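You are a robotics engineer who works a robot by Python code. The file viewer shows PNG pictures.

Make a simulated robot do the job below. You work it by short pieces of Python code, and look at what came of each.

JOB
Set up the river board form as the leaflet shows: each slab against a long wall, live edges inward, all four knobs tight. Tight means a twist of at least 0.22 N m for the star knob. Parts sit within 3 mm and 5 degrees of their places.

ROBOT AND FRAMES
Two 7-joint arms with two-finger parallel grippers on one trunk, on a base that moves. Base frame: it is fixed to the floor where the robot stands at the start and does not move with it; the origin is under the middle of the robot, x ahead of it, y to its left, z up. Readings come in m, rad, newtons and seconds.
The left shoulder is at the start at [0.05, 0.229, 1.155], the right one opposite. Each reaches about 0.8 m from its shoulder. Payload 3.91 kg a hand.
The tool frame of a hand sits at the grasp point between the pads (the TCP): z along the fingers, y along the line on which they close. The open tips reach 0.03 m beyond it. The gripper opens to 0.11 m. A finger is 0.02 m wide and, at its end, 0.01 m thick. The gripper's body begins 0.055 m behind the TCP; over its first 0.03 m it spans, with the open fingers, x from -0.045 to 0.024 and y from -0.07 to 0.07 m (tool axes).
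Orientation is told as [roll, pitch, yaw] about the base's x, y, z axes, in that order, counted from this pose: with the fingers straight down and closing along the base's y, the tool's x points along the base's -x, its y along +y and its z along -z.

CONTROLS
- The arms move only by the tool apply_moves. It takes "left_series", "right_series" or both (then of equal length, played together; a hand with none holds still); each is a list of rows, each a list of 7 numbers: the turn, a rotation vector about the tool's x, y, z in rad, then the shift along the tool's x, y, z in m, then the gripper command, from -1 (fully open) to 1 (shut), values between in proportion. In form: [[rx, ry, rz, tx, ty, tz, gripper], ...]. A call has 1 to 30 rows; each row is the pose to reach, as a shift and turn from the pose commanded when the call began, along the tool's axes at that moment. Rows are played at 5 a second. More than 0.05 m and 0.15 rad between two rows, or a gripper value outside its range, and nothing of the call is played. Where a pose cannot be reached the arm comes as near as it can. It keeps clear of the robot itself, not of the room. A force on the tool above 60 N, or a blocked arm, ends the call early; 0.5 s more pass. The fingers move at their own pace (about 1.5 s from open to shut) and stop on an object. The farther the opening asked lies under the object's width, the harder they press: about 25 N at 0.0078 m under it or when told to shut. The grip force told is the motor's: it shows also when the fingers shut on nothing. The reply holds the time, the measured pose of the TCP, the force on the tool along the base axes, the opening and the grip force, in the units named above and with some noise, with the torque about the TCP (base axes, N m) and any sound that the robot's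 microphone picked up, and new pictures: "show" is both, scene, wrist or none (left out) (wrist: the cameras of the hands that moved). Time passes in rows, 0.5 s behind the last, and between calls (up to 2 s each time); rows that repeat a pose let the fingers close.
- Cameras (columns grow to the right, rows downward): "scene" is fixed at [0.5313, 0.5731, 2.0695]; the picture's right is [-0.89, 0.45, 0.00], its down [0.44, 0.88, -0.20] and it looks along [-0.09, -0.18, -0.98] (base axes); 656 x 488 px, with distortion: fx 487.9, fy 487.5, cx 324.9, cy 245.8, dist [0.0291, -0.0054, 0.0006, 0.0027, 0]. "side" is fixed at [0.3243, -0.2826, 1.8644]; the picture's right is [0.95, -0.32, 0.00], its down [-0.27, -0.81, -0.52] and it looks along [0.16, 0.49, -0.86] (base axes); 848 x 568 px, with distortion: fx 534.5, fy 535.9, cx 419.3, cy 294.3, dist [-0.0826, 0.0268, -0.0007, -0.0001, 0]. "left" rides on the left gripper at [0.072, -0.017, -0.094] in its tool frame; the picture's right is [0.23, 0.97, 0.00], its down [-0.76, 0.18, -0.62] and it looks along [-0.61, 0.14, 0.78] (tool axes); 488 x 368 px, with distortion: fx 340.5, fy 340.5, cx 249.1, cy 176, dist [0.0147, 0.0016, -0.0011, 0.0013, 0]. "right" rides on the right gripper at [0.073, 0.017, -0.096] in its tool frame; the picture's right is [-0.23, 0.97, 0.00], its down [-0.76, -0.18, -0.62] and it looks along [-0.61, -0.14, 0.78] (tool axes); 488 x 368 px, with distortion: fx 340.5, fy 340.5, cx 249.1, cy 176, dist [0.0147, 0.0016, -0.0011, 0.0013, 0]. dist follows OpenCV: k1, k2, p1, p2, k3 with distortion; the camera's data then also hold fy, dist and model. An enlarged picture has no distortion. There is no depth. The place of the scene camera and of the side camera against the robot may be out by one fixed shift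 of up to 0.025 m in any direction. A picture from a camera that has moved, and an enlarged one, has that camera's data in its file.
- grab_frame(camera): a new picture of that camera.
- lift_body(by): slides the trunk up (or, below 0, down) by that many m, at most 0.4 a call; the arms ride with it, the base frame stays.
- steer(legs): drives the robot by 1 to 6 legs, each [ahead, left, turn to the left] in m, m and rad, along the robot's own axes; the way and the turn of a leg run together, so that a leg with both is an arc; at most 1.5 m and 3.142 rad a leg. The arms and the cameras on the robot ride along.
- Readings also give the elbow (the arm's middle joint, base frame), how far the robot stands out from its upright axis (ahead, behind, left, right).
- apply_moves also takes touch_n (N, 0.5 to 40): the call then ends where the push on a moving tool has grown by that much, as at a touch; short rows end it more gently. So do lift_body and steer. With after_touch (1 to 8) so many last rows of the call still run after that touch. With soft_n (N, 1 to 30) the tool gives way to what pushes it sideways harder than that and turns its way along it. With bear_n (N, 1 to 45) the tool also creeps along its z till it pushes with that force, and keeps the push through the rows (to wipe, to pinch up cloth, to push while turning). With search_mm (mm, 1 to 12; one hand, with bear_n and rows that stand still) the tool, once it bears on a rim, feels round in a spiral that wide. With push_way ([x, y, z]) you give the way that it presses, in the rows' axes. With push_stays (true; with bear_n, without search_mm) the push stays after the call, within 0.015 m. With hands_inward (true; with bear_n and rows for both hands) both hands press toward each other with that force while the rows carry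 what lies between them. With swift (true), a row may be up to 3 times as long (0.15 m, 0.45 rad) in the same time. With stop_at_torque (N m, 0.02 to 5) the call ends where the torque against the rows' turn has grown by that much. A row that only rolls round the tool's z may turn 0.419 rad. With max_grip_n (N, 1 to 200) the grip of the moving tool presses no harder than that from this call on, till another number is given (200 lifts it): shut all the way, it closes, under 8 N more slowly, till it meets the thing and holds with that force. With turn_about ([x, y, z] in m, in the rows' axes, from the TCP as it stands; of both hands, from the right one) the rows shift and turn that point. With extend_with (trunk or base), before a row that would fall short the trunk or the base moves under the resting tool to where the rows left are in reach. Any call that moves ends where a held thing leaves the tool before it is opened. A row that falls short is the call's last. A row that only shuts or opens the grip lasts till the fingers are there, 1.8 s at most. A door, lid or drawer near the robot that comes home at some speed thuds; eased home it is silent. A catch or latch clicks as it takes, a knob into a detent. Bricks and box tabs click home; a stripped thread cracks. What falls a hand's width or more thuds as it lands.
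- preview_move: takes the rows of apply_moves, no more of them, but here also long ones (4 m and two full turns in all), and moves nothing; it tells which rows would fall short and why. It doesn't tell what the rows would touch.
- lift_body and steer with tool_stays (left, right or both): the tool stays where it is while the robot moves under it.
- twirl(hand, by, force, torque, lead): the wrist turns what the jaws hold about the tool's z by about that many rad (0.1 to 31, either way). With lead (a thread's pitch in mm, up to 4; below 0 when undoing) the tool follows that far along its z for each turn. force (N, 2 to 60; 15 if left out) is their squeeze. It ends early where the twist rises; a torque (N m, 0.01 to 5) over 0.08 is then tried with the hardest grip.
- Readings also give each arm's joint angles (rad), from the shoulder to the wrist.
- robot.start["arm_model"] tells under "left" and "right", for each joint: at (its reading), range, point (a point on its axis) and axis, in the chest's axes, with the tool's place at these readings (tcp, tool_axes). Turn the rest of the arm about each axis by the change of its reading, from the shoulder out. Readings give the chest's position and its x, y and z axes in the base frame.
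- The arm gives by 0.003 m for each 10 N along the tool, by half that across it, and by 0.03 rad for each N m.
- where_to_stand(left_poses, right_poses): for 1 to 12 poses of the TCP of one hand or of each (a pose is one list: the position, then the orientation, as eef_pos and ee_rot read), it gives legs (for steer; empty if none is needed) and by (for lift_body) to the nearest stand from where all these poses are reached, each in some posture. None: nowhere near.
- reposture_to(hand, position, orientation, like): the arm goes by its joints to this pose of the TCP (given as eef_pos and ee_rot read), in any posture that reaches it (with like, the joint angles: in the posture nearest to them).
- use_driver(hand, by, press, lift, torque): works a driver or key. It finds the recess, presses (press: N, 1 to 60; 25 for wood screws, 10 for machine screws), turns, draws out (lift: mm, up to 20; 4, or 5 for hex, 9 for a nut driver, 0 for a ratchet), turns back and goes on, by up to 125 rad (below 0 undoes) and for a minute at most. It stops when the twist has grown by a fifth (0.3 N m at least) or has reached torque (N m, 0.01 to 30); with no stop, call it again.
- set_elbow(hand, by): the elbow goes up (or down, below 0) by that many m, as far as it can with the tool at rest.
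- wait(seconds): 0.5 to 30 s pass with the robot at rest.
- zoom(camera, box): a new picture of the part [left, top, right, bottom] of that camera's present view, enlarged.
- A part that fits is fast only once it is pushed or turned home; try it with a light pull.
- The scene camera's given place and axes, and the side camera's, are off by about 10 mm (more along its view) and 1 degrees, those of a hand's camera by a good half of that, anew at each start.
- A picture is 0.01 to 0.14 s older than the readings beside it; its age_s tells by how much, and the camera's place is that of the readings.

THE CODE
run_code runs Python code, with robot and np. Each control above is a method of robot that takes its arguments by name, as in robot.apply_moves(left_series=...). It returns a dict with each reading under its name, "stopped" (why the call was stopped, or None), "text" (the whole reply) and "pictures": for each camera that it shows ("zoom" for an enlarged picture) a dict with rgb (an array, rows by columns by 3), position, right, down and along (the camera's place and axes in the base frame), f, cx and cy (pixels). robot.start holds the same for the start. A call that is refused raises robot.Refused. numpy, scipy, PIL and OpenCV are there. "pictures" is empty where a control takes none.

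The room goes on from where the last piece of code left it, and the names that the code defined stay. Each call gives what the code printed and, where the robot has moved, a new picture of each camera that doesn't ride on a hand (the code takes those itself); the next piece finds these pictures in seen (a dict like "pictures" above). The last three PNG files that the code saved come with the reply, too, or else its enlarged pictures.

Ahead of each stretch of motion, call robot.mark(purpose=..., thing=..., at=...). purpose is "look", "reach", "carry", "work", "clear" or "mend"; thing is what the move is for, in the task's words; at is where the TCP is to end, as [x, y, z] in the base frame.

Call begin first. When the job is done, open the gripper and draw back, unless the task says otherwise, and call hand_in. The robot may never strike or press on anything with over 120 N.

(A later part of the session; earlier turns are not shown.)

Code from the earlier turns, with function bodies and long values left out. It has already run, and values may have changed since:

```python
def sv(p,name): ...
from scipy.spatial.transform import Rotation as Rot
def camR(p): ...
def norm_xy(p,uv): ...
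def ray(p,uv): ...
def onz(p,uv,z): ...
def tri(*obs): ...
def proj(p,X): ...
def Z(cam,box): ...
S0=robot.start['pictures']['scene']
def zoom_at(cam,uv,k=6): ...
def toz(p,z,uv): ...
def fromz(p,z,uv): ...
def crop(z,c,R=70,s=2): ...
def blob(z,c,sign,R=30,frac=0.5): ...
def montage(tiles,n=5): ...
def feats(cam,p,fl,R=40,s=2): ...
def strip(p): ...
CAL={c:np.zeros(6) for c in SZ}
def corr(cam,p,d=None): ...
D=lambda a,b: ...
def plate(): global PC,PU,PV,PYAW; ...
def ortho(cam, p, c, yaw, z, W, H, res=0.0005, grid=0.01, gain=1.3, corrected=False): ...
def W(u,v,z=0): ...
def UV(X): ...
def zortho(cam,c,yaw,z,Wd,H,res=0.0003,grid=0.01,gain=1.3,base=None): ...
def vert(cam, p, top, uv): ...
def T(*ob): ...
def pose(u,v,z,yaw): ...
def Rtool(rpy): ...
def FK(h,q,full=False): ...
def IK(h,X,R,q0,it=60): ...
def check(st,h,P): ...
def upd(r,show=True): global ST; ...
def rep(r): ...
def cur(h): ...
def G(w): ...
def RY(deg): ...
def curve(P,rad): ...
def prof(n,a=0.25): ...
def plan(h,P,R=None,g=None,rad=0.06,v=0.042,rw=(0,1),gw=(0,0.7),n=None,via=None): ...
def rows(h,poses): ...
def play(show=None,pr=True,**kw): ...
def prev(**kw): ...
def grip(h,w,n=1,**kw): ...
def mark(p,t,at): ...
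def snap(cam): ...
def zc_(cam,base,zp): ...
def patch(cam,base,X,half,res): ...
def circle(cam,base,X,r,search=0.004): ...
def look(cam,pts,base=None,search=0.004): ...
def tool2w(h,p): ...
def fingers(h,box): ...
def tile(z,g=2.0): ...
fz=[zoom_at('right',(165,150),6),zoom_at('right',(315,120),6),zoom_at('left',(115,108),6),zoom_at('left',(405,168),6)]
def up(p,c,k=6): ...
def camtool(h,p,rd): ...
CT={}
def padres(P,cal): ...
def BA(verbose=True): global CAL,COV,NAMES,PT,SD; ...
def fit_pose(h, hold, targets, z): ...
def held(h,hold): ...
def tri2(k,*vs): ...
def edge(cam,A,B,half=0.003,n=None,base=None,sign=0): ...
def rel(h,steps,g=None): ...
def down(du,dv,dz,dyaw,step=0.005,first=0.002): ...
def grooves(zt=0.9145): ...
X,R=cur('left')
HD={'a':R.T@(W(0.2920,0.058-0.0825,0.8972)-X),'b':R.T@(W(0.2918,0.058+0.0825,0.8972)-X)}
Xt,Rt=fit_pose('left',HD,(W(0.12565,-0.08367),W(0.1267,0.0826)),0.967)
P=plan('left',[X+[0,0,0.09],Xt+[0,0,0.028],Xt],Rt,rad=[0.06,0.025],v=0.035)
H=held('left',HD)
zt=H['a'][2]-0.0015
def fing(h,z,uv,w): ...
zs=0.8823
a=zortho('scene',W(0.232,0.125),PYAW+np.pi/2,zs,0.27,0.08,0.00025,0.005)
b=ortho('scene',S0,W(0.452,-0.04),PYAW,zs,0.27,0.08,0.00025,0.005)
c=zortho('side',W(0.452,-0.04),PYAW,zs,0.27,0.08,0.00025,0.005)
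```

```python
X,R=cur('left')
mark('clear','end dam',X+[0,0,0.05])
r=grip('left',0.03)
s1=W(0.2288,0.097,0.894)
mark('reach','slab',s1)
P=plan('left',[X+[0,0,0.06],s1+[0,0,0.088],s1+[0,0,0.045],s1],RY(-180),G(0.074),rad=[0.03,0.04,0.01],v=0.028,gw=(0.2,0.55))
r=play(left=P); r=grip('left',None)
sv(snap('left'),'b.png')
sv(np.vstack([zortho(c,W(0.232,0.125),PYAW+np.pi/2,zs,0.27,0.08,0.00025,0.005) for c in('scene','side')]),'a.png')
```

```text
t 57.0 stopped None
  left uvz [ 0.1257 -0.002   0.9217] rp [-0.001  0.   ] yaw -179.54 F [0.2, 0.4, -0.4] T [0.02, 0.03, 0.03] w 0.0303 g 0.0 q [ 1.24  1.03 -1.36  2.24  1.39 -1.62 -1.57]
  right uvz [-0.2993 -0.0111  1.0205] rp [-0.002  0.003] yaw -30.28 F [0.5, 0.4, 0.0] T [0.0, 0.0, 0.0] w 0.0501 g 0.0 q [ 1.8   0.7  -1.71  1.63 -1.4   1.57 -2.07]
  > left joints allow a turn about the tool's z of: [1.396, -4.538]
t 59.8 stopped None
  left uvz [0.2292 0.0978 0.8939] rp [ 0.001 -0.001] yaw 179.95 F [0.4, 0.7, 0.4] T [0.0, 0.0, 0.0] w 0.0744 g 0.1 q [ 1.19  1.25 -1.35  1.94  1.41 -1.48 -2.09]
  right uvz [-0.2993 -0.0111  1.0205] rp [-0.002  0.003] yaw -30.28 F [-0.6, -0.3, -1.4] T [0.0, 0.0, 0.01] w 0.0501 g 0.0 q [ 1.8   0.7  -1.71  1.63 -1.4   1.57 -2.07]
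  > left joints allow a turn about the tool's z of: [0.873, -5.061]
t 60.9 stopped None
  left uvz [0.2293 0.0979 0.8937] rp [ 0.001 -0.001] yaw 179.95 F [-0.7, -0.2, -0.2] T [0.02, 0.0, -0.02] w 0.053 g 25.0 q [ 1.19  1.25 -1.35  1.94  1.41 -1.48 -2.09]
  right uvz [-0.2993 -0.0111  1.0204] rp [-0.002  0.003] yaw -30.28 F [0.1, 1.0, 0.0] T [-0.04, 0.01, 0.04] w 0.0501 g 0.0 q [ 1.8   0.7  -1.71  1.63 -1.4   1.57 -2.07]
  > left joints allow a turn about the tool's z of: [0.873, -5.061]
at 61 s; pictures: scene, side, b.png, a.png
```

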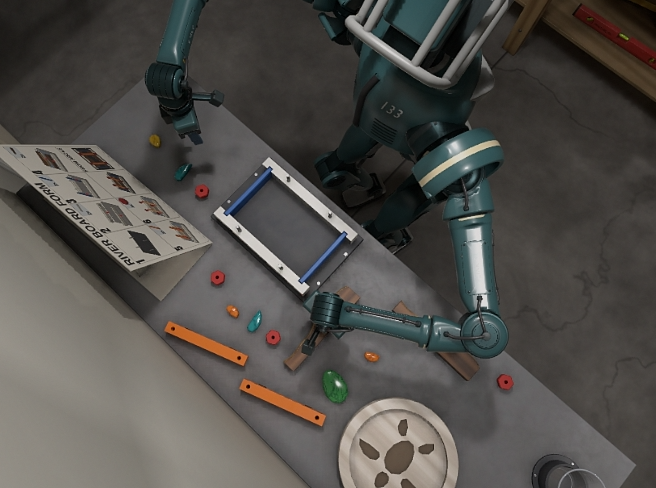

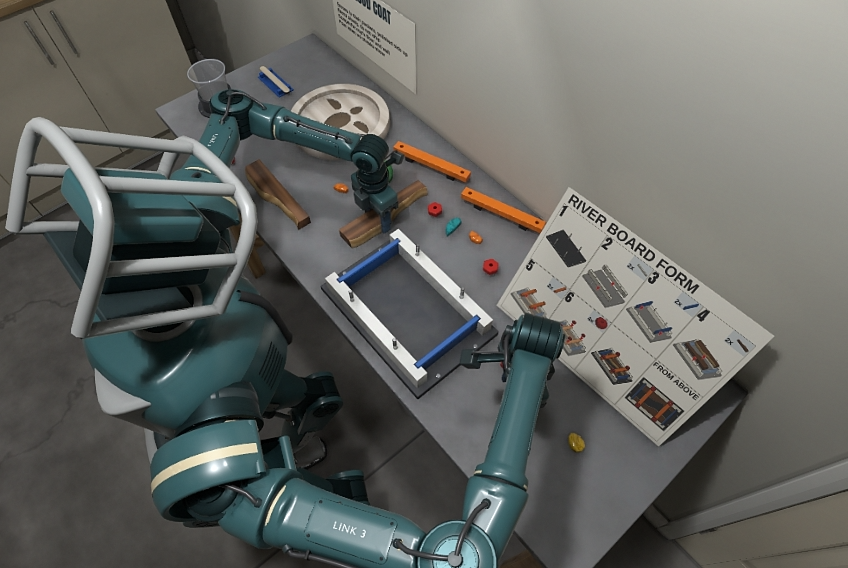

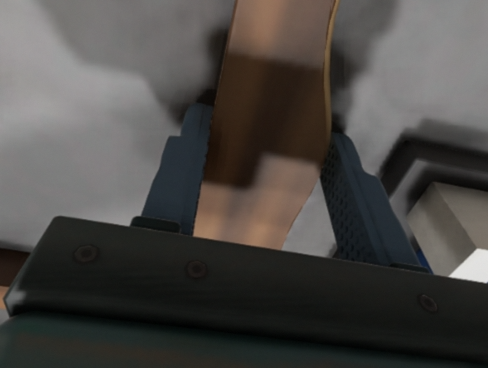

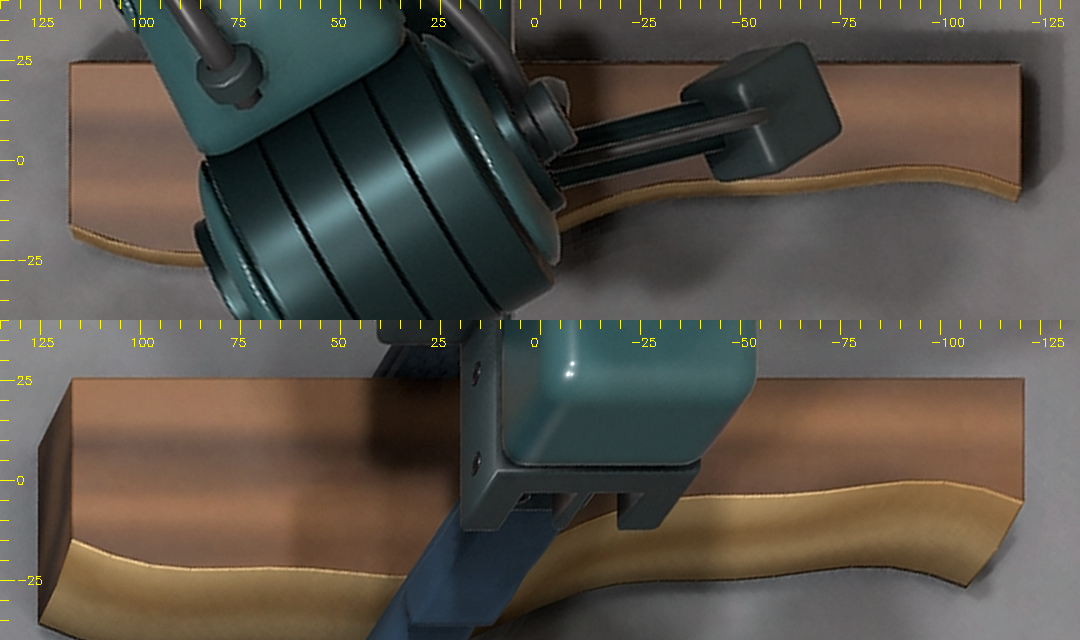

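```python
zd_=0.9122
eL=edge('scene',W(0.1203,-0.06,zd_),W(0.1203,0.06,zd_),0.0012); eR=edge('scene',W(-0.132,-0.06,zd_),W(-0.132,0.06,zd_),0.0012)
eR2=edge('side',W(-0.12,-0.06,zd_),W(-0.12,0.06,zd_),0.0015)
edge('scene',W(-0.11,-0.0745,0.9145),W(0.11,-0.0745,0.9145),0.002);edge('scene',W(-0.11,0.075,0.9145),W(0.11,0.075,0.9145),0.002)
zs=0.884
X,R=cur('left')
HS={'a':R.T@(W(0.2559,0.0079,zs)-X),'b':R.T@(W(0.2559,0.245,zs)-X)}; print(HS)
Xt,Rt=fit_pose('left',HS,(W(-0.1187,-0.0546),W(0.1183,-0.0554)),0.954); print(UV(Xt),np.degrees(np.arctan2(-Rt[1,0],-Rt[0,0])-PYAW))
mark('carry','slab',[Xt[0],Xt[1],0.91])
P=plan('left',[X+[0,0,0.115],Xt+[0,0,0.052],Xt],Rt,rad=[0.035,0.04],rw=(0.17,0.85),via=1)
for p,Rr,g in P: print(UV(p),[np.round(UV(p+Rr@v)[:2],3) for v in HS.values()])
prev(left=P)
```

```text
scene edge [121.1 -60.  912.2] [120.8  60.  912.2] scatter 0.13
scene edge [-131.5  -60.   912.2] [-131.1   60.   912.2] scatter 0.05
side edge [-120.3  -60.   912.2] [-119.1   60.   912.2] scatter 0.05
scene edge [-110.   -74.4  914.5] [110.  -75.8 914.5] scatter 0.01
scene edge [-110.    75.7  914.5] [110.   74.3 914.5] scatter 0.01
{'a': array([-0.09  , -0.0265,  0.0098]), 'b': array([ 0.1471, -0.0267,  0.0095])}
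[-0.0287 -0.0283  0.954 ] -89.86153099621123
[0.2293 0.0979 0.8978] [array([0.256, 0.008]), array([0.256, 0.245])]
[0.2293 0.0979 0.9096] [array([0.256, 0.008]), array([0.256, 0.245])]
[0.2293 0.0979 0.9279] [array([0.256, 0.008]), array([0.256, 0.245])]
[0.2293 0.0979 0.9511] [array([0.253, 0.007]), array([0.261, 0.244])]
[0.2293 0.0978 0.9768] [array([0.244, 0.005]), array([0.275, 0.24 ])]
[0.221  0.0938 1.0003] [array([0.223, 0.   ]), array([0.285, 0.229])]
[0.1993 0.0832 1.0083] [array([ 0.189, -0.01 ]), array([0.28 , 0.209])]
[0.176  0.0718 1.0081] [array([ 0.154, -0.019]), array([0.273, 0.186])]
[0.1527 0.0604 1.0079] [array([ 0.119, -0.027]), array([0.263, 0.161])]
[0.1293 0.049  1.0077] [array([ 0.084, -0.033]), array([0.252, 0.134])]
[0.106  0.0375 1.0074] [array([ 0.051, -0.038]), array([0.239, 0.106])]
[0.0826 0.0261 1.0072] [array([ 0.018, -0.042]), array([0.223, 0.076])]
[0.0593 0.0147 1.0069] [array([-0.014, -0.044]), array([0.205, 0.046])]
[0.0359 0.0033 1.0067] [array([-0.044, -0.045]), array([0.185, 0.015])]
[ 0.0126 -0.0081  1.0064] [array([-0.073, -0.046]), array([ 0.162, -0.015])]
[-0.0101 -0.0192  1.003 ] [array([-0.099, -0.049]), array([ 0.138, -0.041])]
[-0.025  -0.0265  0.9877] [array([-0.115, -0.053]), array([ 0.122, -0.054])]
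[-0.0286 -0.0283  0.9699] [array([-0.119, -0.055]), array([ 0.118, -0.055])]
[-0.0287 -0.0283  0.9581] [array([-0.119, -0.055]), array([ 0.118, -0.055])]
[-0.0287 -0.0283  0.954 ] [array([-0.119, -0.055]), array([ 0.118, -0.055])]
every row is in reach
at 61 s; pictures: scene, side, 347_zoom.png, 349_zoom.png, 351_zoom.png
```

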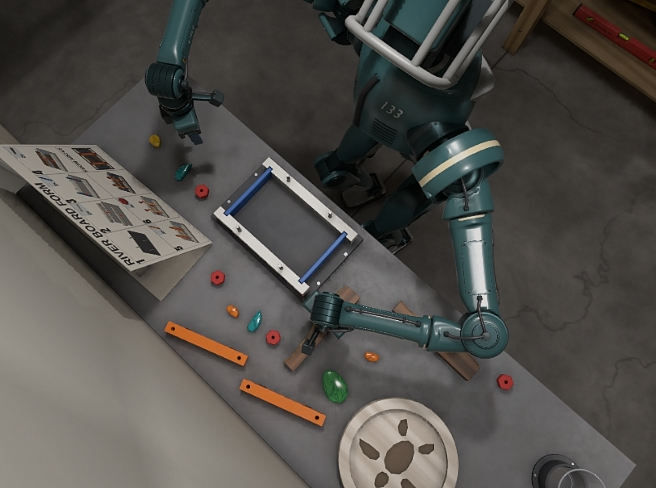

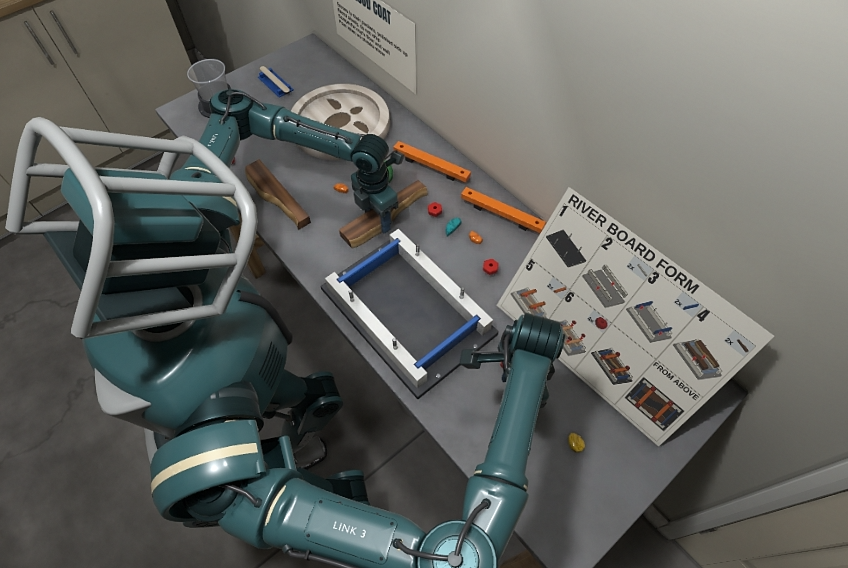

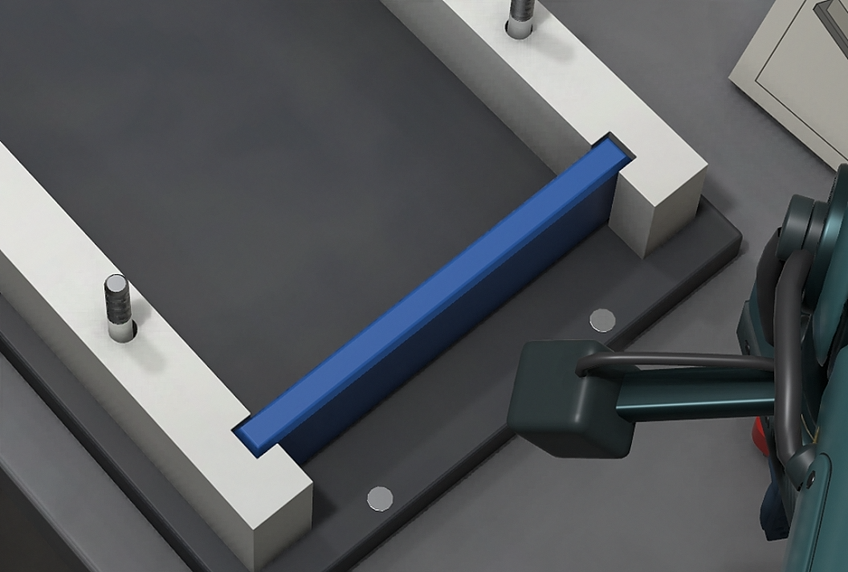

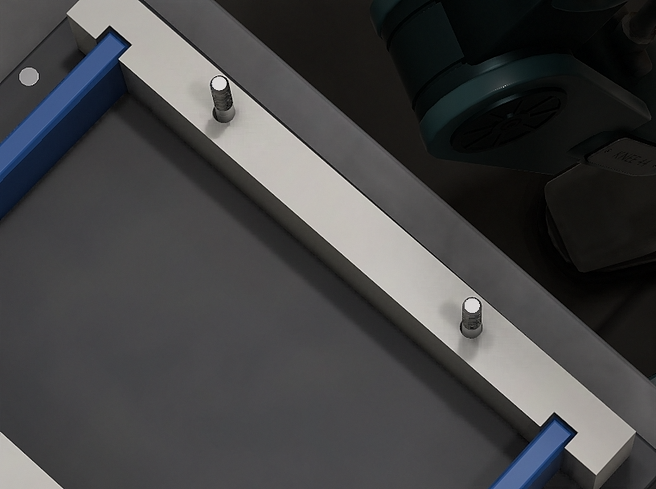

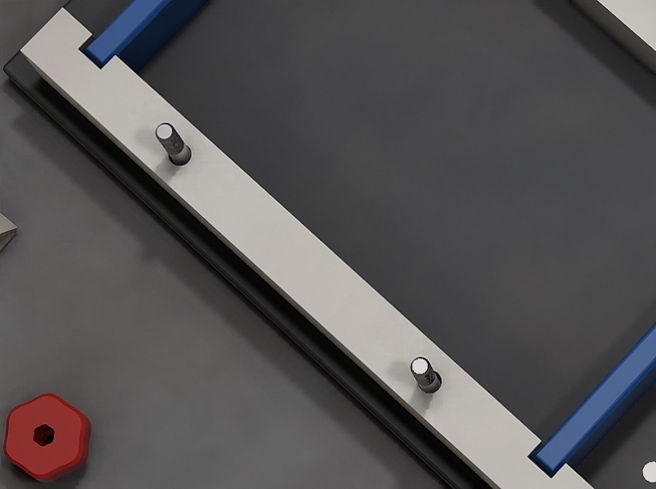

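```python
Xt,Rt=fit_pose('left',HS,(W(-0.1188,-0.0544),W(0.1182,-0.0559)),0.954)
P=plan('left',[X+[0,0,0.115],Xt+[0,0,0.052],Xt],Rt,rad=[0.035,0.04],rw=(0.17,0.85),via=1)
r=play(left=P)
H=held('left',HS); print({k:UV(v) for k,v in H.items()}); zt=H['a'][2]
sv(np.vstack([zortho(c,W(0,-0.03),PYAW,zt,0.28,0.09,0.00025,0.005) for c in('scene','side')]),'a.png')
```

```text
t 65.3 stopped None
  left uvz [-0.0294 -0.0283  0.9546] rp [-0.003 -0.004] yaw -89.99 F [0.0, 0.7, -1.8] T [-0.03, -0.05, 0.01] w 0.053 g 24.5 q [ 1.41  0.48 -1.44  1.98  1.46 -1.67  0.28]
  right uvz [-0.2993 -0.0109  1.0204] rp [-0.002  0.003] yaw -30.28 F [0.9, 0.1, 0.6] T [-0.02, -0.02, -0.03] w 0.0501 g 0.1 q [ 1.79  0.7  -1.72  1.63 -1.4   1.56 -2.06]
  > left joints allow a turn about the tool's z of: [3.142, -2.793]
{'a': array([-0.1194, -0.0548,  0.9453]), 'b': array([ 0.1177, -0.0551,  0.9446])}
at 65 s; pictures: scene, side, a.png
```

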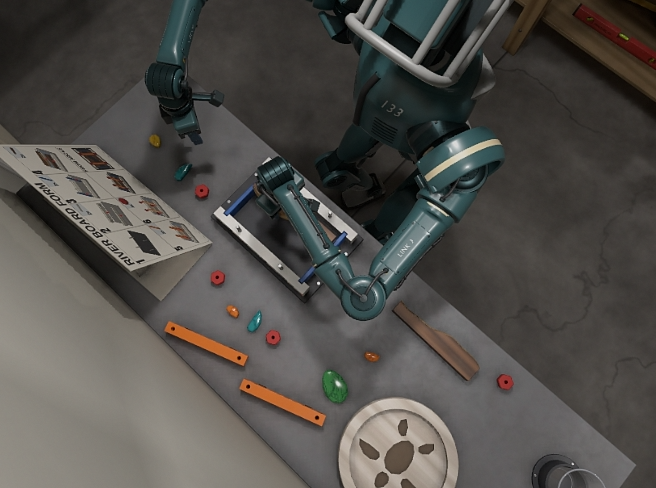

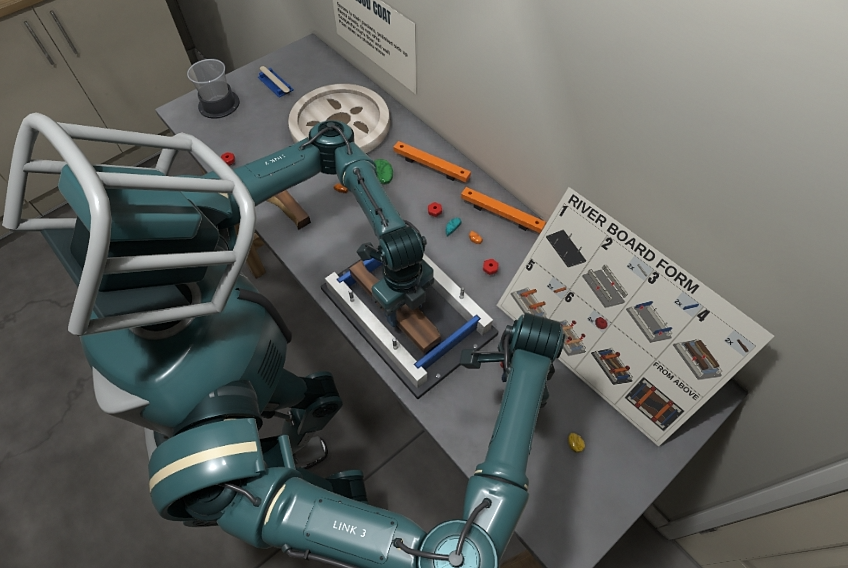

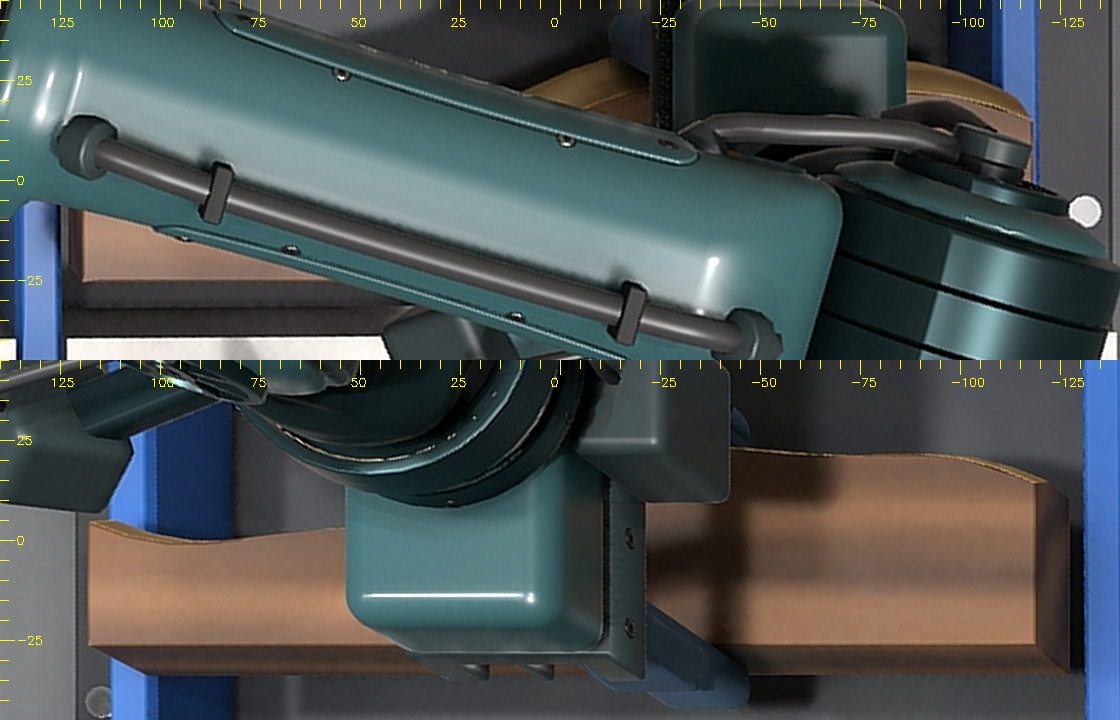

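```python
r=play(left=rel('left',down(-0.0003,0.0,-0.0475,0.2,step=0.0045,first=0.002)),touch_n=6)
sv(np.vstack([zortho(c,W(0,-0.03),PYAW,0.8995,0.28,0.11,0.00025,0.005) for c in('scene','side')]),'a.png')
```

```text
t 68.5 stopped stopped in row 12 (left hand): the force on the tool changed by as much as was asked; the commanded pose now lies on the row's line, as far along as the tool got
  left uvz [-0.0297 -0.0288  0.9105] rp [ 0.003 -0.002] yaw -89.64 F [0.4, 0.8, 0.9] T [0.02, 0.03, 0.02] w 0.053 g 25.2 q [ 1.33  0.48 -1.5   1.96  1.35 -1.61  0.27]
  right uvz [-0.2993 -0.0111  1.0203] rp [-0.002  0.003] yaw -30.28 F [0.9, -0.9, -1.1] T [-0.01, -0.03, 0.02] w 0.0501 g 0.0 q [ 1.79  0.7  -1.72  1.63 -1.4   1.56 -2.06]
  > left joints allow a turn about the tool's z of: [3.316, -2.793]
  > stopped in row 12 (left hand): the force on the tool changed by as much as was asked; the commanded pose now lies on the row's line, as far along as the tool got
at 68 s; pictures: scene, side, a.png
```

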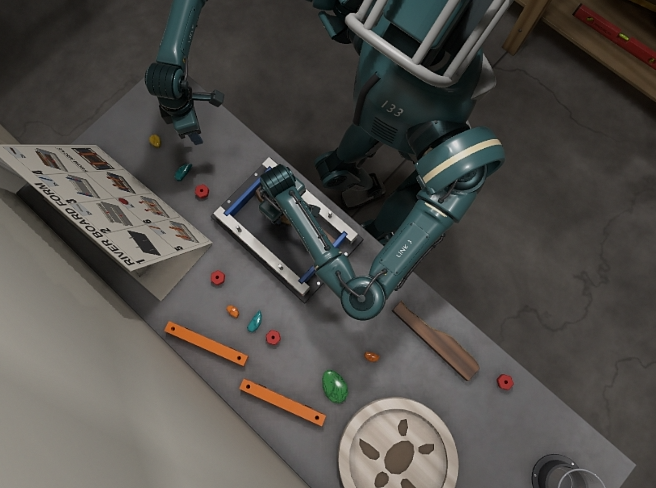

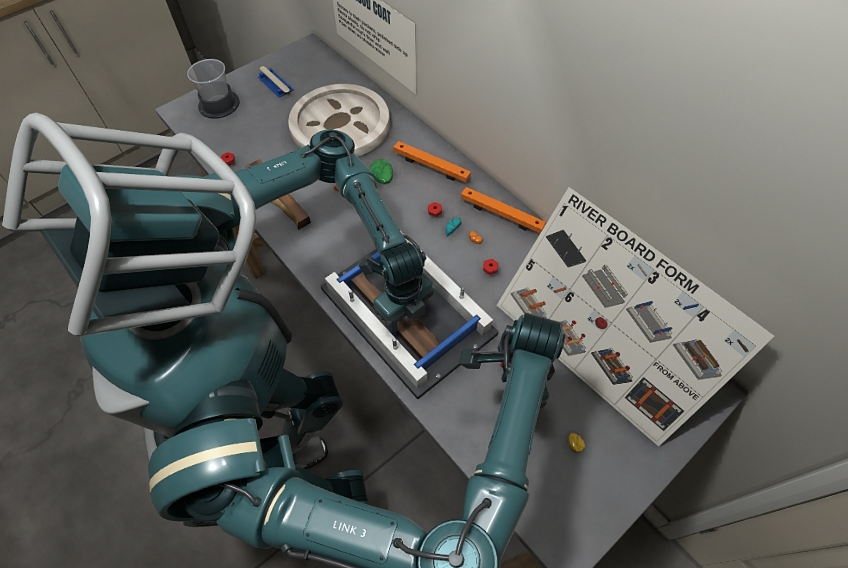

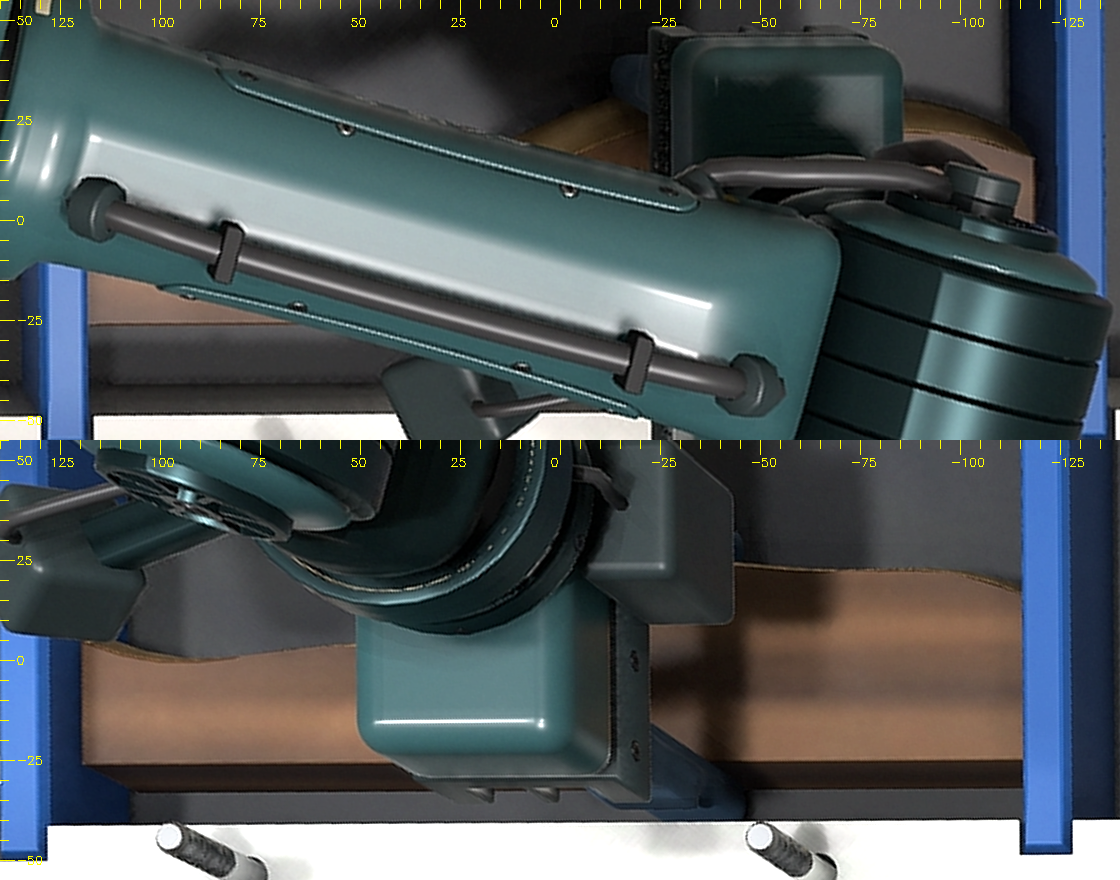

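```python
mark('work','slab',W(-0.006,-0.077,0.913))
r=grip('left',0.058)
st=[(0,0,0.012,0,0.058),(0,0,0.03,0,0.058),(0.002,0,0.042,0,0.062),(0.007,-0.004,0.046,0,0.078),(0.013,-0.011,0.047,0,0.094),(0.019,-0.018,0.046,0,0.11),(0.023,-0.022,0.044,0,0.11),(0.024,-0.023,0.042,0,0.11)]
r=play(left=rel('left',st))
X,R=cur('left'); p=UV(X); print(p)
if r['left_gripper_width']>0.107:
    dz=0.913-p[2]; dv=-0.052-p[1]
    st=[(0,dv,z,0) for z in np.linspace(0,dz,9)[1:]]+[(0,dv-d,dz,0) for d in np.arange(0.004,0.0335,0.0036)]
    r=play(left=rel('left',st),touch_n=6)
sv(np.vstack([zortho(c,W(0,-0.045),PYAW,0.9,0.28,0.11,0.00025,0.005) for c in('scene','side')]),'a.png'); sv(snap('left'),'b.png')
```

```text
t 69.0 stopped None
  left uvz [-0.0285 -0.0294  0.9103] rp [ 0.003 -0.002] yaw -89.64 F [0.1, 0.3, -0.4] T [-0.03, 0.02, 0.04] w 0.0582 g 0.1 q [ 1.33  0.48 -1.5   1.96  1.35 -1.61  0.27]
  right uvz [-0.2993 -0.0111  1.0204] rp [-0.002  0.003] yaw -30.28 F [-0.5, -0.5, 0.2] T [0.01, -0.01, -0.02] w 0.0501 g 0.1 q [ 1.79  0.7  -1.72  1.63 -1.4   1.56 -2.06]
  > left joints allow a turn about the tool's z of: [3.316, -2.793]
t 70.9 stopped None
  left uvz [-0.0046 -0.0527  0.9516] rp [ 0.003 -0.003] yaw -89.64 F [-0.5, 0.6, 0.3] T [0.02, -0.01, 0.02] w 0.1096 g 0.1 q [ 1.38  0.54 -1.44  2.11  1.44 -1.68  0.36]
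  right uvz [-0.2994 -0.0111  1.0204] rp [-0.002  0.003] yaw -30.28 F [0.2, -0.5, -1.0] T [-0.01, 0.02, -0.01] w 0.0501 g 0.1 q [ 1.79  0.7  -1.72  1.63 -1.4   1.56 -2.06]
  > left joints allow a turn about the tool's z of: [3.316, -2.618]
[-0.0046 -0.0527  0.9516]
t 74.6 stopped None
  left uvz [-0.0039 -0.0818  0.9131] rp [ 0.009 -0.001] yaw -89.18 F [5.3, 2.9, 0.8] T [0.1, -0.18, 0.11] w 0.1099 g 0.5 q [ 1.3   0.51 -1.5   2.17  1.33 -1.65  0.46]
  right uvz [-0.2991 -0.0102  1.0185] rp [-0.002  0.003] yaw -30.28 F [-0.2, -0.2, -0.5] T [-0.01, 0.01, 0.02] w 0.0501 g 0.0 q [ 1.79  0.7  -1.72  1.63 -1.4   1.56 -2.06]
  > left joints allow a turn about the tool's z of: [3.491, -2.618]
at 75 s; pictures: scene, side, a.png, b.png
```

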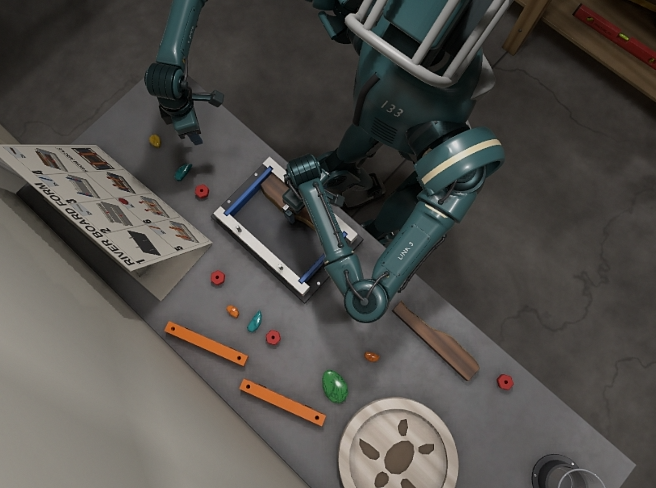

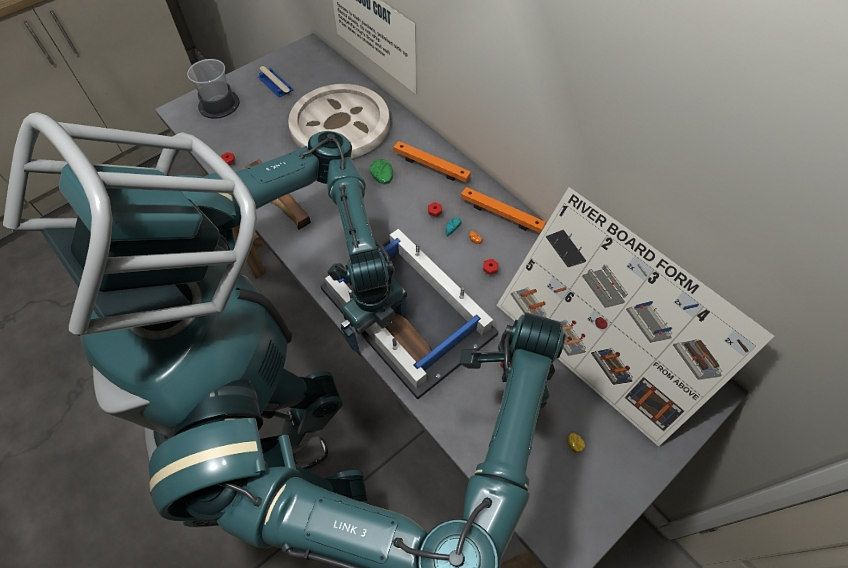

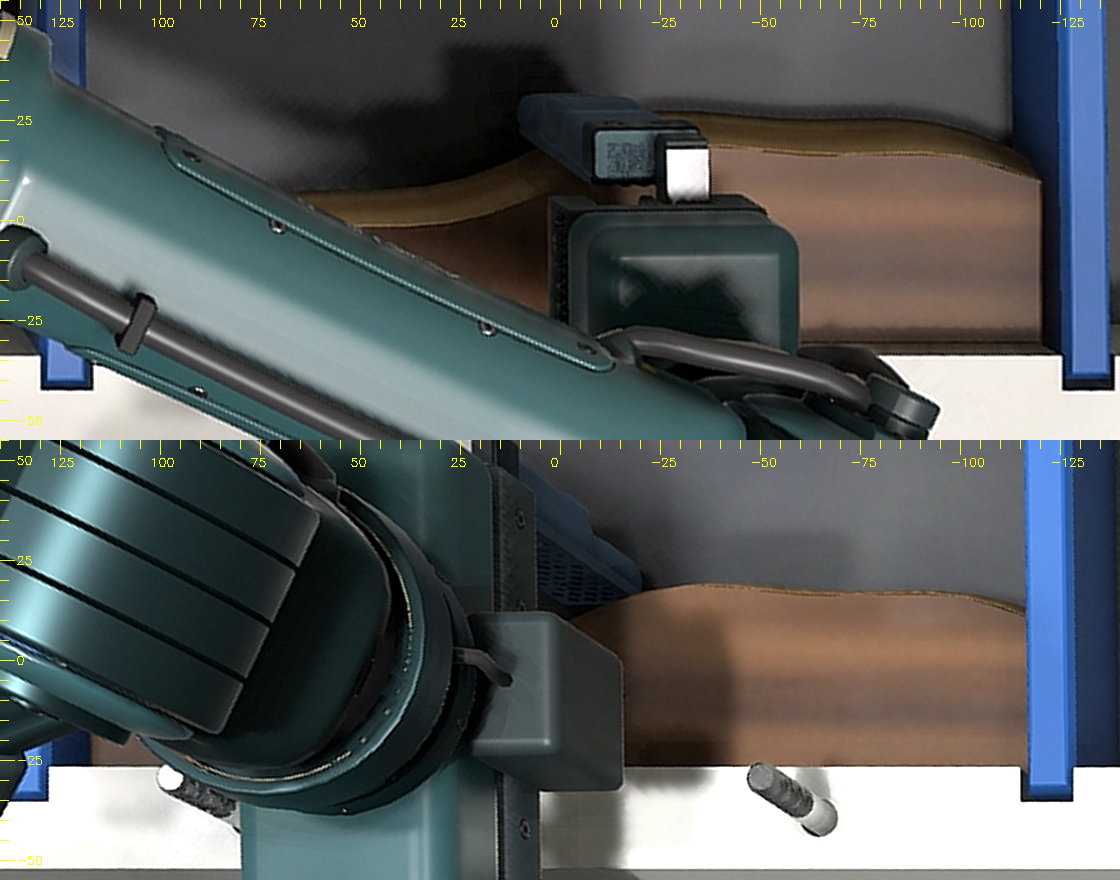

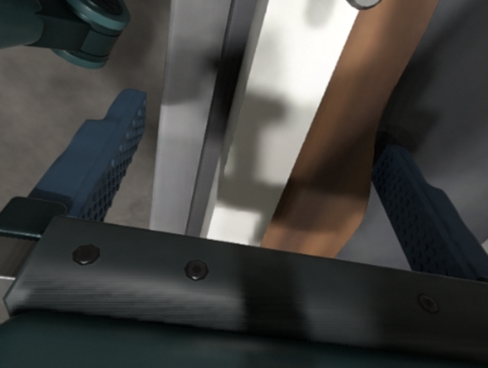

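```python
a,b=edge('scene',W(0.34,-0.0226,zs),W(0.565,-0.0172,zs),0.0015); a2,b2=edge('side',W(0.34,-0.0226,zs),W(0.565,-0.0172,zs),0.002)
c,d=edge('scene',W(0.3345,-0.048,zs),W(0.334,-0.026,zs),0.002); e,f=edge('scene',W(0.572,-0.055,zs),W(0.571,-0.02,zs),0.002)
sv(zortho('scene',W(0.452,-0.04),PYAW,zs,0.27,0.08,0.00025,0.005),'a.png')
```

```text
scene edge [340.  -23.3 884. ] [565.  -17.1 884. ] scatter 0.02
side edge [340.  -22.7 884. ] [565.  -16.8 884. ] scatter 0.36
scene edge [335.2 -48.  884. ] [334.7 -26.  884. ] scatter 0.11
scene edge [572.4 -55.  884. ] [571.5 -20.  884. ] scatter 0.01
at 75 s; pictures: a.png
```

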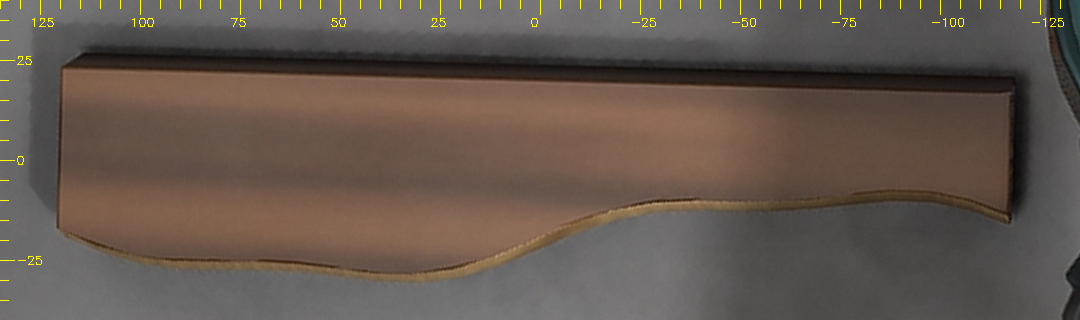

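```python
X,R=cur('left'); s2=W(0.4832,-0.0461,0.894)
mark('reach','slab',s2)
P=plan('left',[X+0.006*PV+[0,0,0.002],X+0.008*PV+[0,0,0.09],s2+[0,0,0.108],s2+[0,0,0.04],s2],RY(-91.56),G(0.074),rad=[0.004,0.04,0.06,0.01],v=0.042,rw=(0.2,0.8),gw=(0.3,0.7))
for p,Rr,g in P[:6]: print(UV(p))
r=play(left=P); r=grip('left',None)
sv(np.vstack([zortho(c,W(0.452,-0.04),PYAW,zs,0.27,0.08,0.00025,0.005) for c in('scene','side')]),'a.png')
sv(zortho('scene',W(0,0),PYAW,0.9,0.32,0.22,0.0003,0.01),'b.png')
```

```text
[-0.0039 -0.0765  0.9161]
[-0.0039 -0.0754  0.9342]
[-0.0039 -0.0748  0.9626]
[ 0.0082 -0.0733  0.9949]
[ 0.046 -0.071  1.003]
[ 0.086  -0.0687  1.0029]
t 76.8 stopped None
  left uvz [ 0.1727 -0.0639  1.0032] rp [-0.011  0.   ] yaw -90.56 F [0.1, -0.5, -0.1] T [-0.01, 0.01, 0.02] w 0.0966 g 0.1 q [ 1.38  1.22 -1.21  2.51  1.69 -1.73  0.07]
  right uvz [-0.3004 -0.0109  1.0196] rp [-0.002  0.003] yaw -30.28 F [0.4, 0.1, 0.3] T [-0.02, 0.02, 0.01] w 0.0501 g 0.1 q [ 1.78  0.7  -1.72  1.63 -1.41  1.56 -2.06]
  > left hand out of reach, approached as far as the arm can: row 9 (row 9: joint 4 at its end (1 is at the shoulder); short by 0.03 m and 0.0 rad)
  > left joints allow a turn about the tool's z of: [2.967, -2.793]
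t 78.4 stopped None
  left uvz [ 0.1723 -0.0635  1.0032] rp [-0.011  0.002] yaw -90.56 F [-0.2, -0.2, -0.5] T [0.01, -0.01, 0.01] w 0.0 g 19.9 q [ 1.38  1.22 -1.21  2.51  1.69 -1.73  0.07]
  right uvz [-0.2999 -0.011   1.0198] rp [-0.002  0.003] yaw -30.28 F [1.2, -0.1, -0.3] T [-0.02, 0.03, -0.01] w 0.0501 g 0.1 q [ 1.78  0.7  -1.72  1.63 -1.41  1.56 -2.06]
  > left joints allow a turn about the tool's z of: [2.967, -2.793]
at 78 s; pictures: scene, side, a.png, b.png
```

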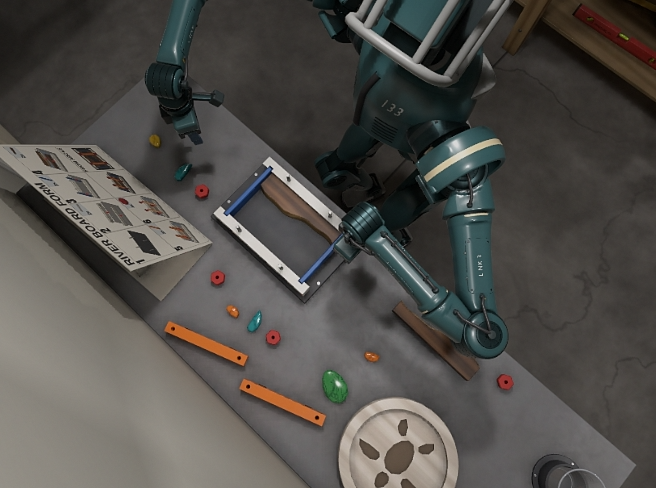

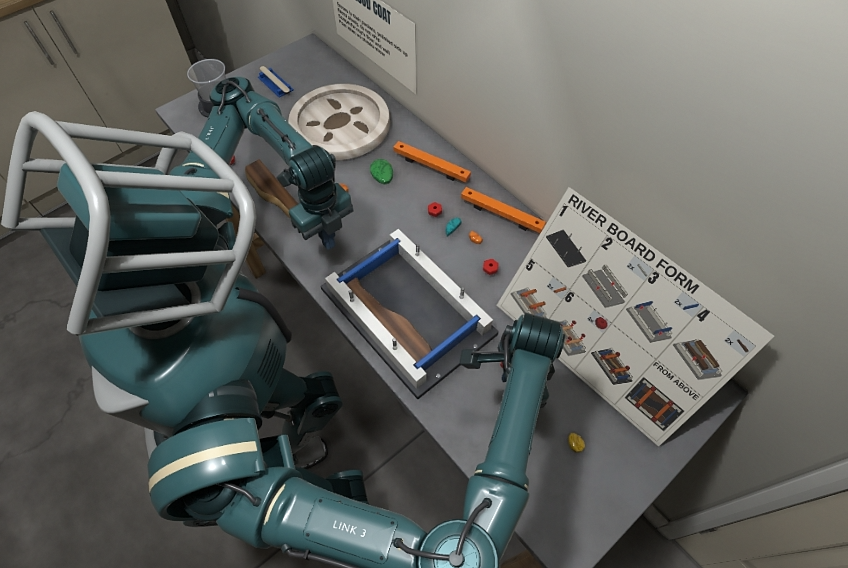

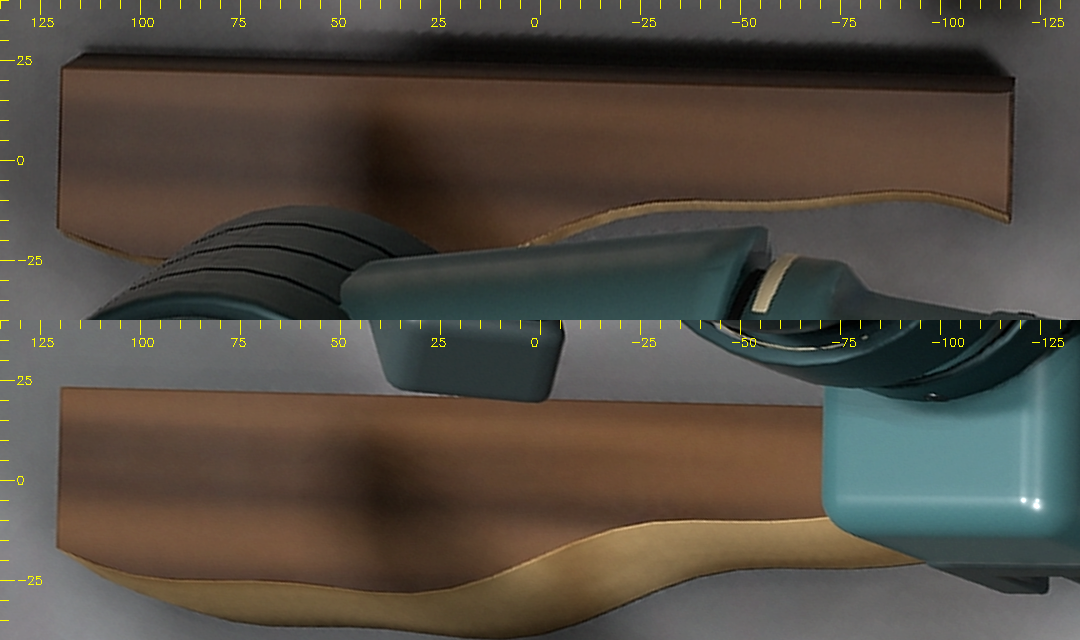

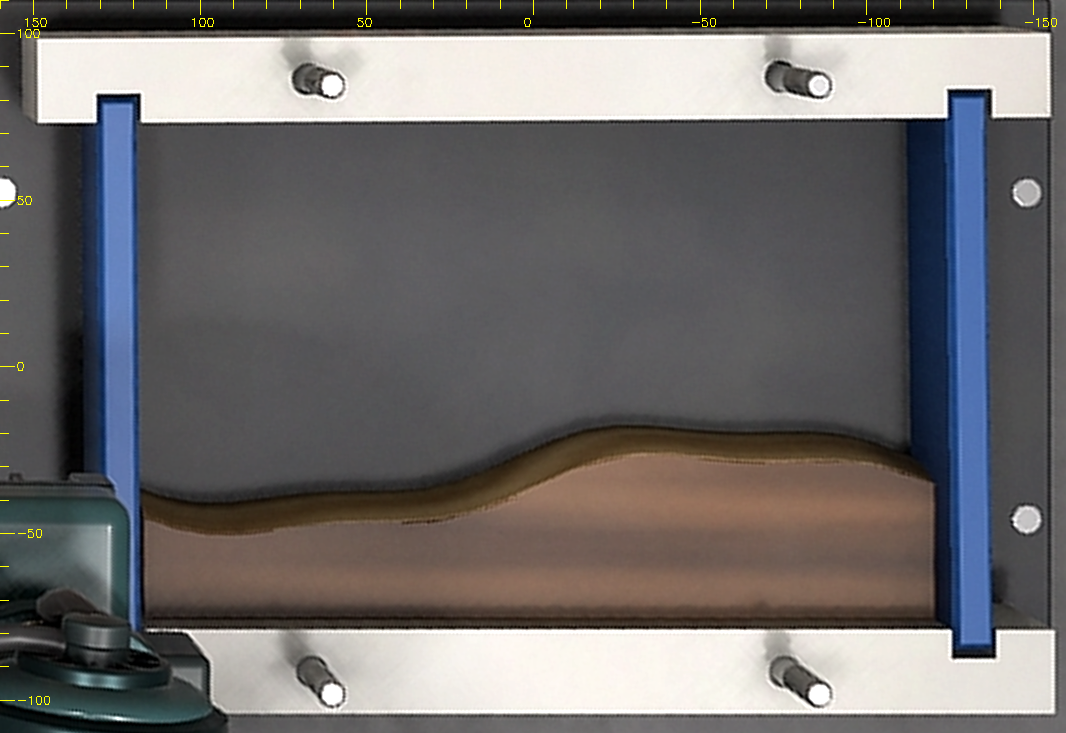

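```python
_play=play
def play(show=None,pr=True,**kw):
    ser={h:kw[h] for h in('left','right') if h in kw}; n=max(len(s) for s in ser.values())
    t=robot.preview_move(**{h+'_series':rows(h,p+[p[-1]]*(n-len(p))) for h,p in ser.items()})['text']
    if 'every row is in reach' not in t and not kw.pop('anyway',False): raise RuntimeError('preview: '+t)
    kw.pop('anyway',None)
    r=_play(show,pr,**kw)
    if 'out of reach' in r['text'] or (r['stopped'] and 'touch_n' not in kw and 'stop_at_torque' not in kw): raise RuntimeError(r['text'])
    return r
mark('reach','slab',s2)
P=plan('left',[W(0.25,0.0,1.0),s2+[0,0,0.095],s2+[0,0,0.04],s2],RY(-91.56),G(0.074),rad=[0.07,0.05,0.01],v=0.04,rw=(0.0,0.7),gw=(0.0,0.45))
r=play(left=P); r=grip('left',None)
sv(np.vstack([zortho(c,W(0.452,-0.04),PYAW,zs,0.27,0.08,0.00025,0.005) for c in('scene','side')]),'a.png')
```

```text
t 81.5 stopped None
  left uvz [ 0.4869 -0.0436  0.8926] rp [0.007 0.   ] yaw -91.53 F [0.3, -0.4, -0.4] T [-0.02, -0.02, -0.02] w 0.0737 g 0.0 q [ 1.33  2.16 -1.71  2.1   1.51 -1.2  -1.28]
  right uvz [-0.2999 -0.011   1.02  ] rp [0.    0.003] yaw -30.28 F [0.1, -0.5, -0.2] T [0.01, -0.02, -0.01] w 0.0501 g 0.2 q [ 1.79  0.7  -1.71  1.63 -1.4   1.56 -2.06]
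  > left joints allow a turn about the tool's z of: [1.571, -4.189]
t 82.6 stopped None
  left uvz [ 0.4869 -0.0437  0.8928] rp [0.007 0.   ] yaw -91.53 F [-0.2, -0.5, -0.4] T [0.02, -0.03, 0.04] w 0.0538 g 25.1 q [ 1.33  2.16 -1.71  2.1   1.51 -1.2  -1.28]
  right uvz [-0.2999 -0.011   1.0198] rp [-0.002  0.003] yaw -30.28 F [-0.2, 0.8, 0.6] T [0.05, -0.01, -0.03] w 0.0501 g 0.1 q [ 1.79  0.7  -1.71  1.63 -1.4   1.56 -2.06]
  > left joints allow a turn about the tool's z of: [1.571, -4.189]
at 83 s; pictures: scene, side, a.png
```

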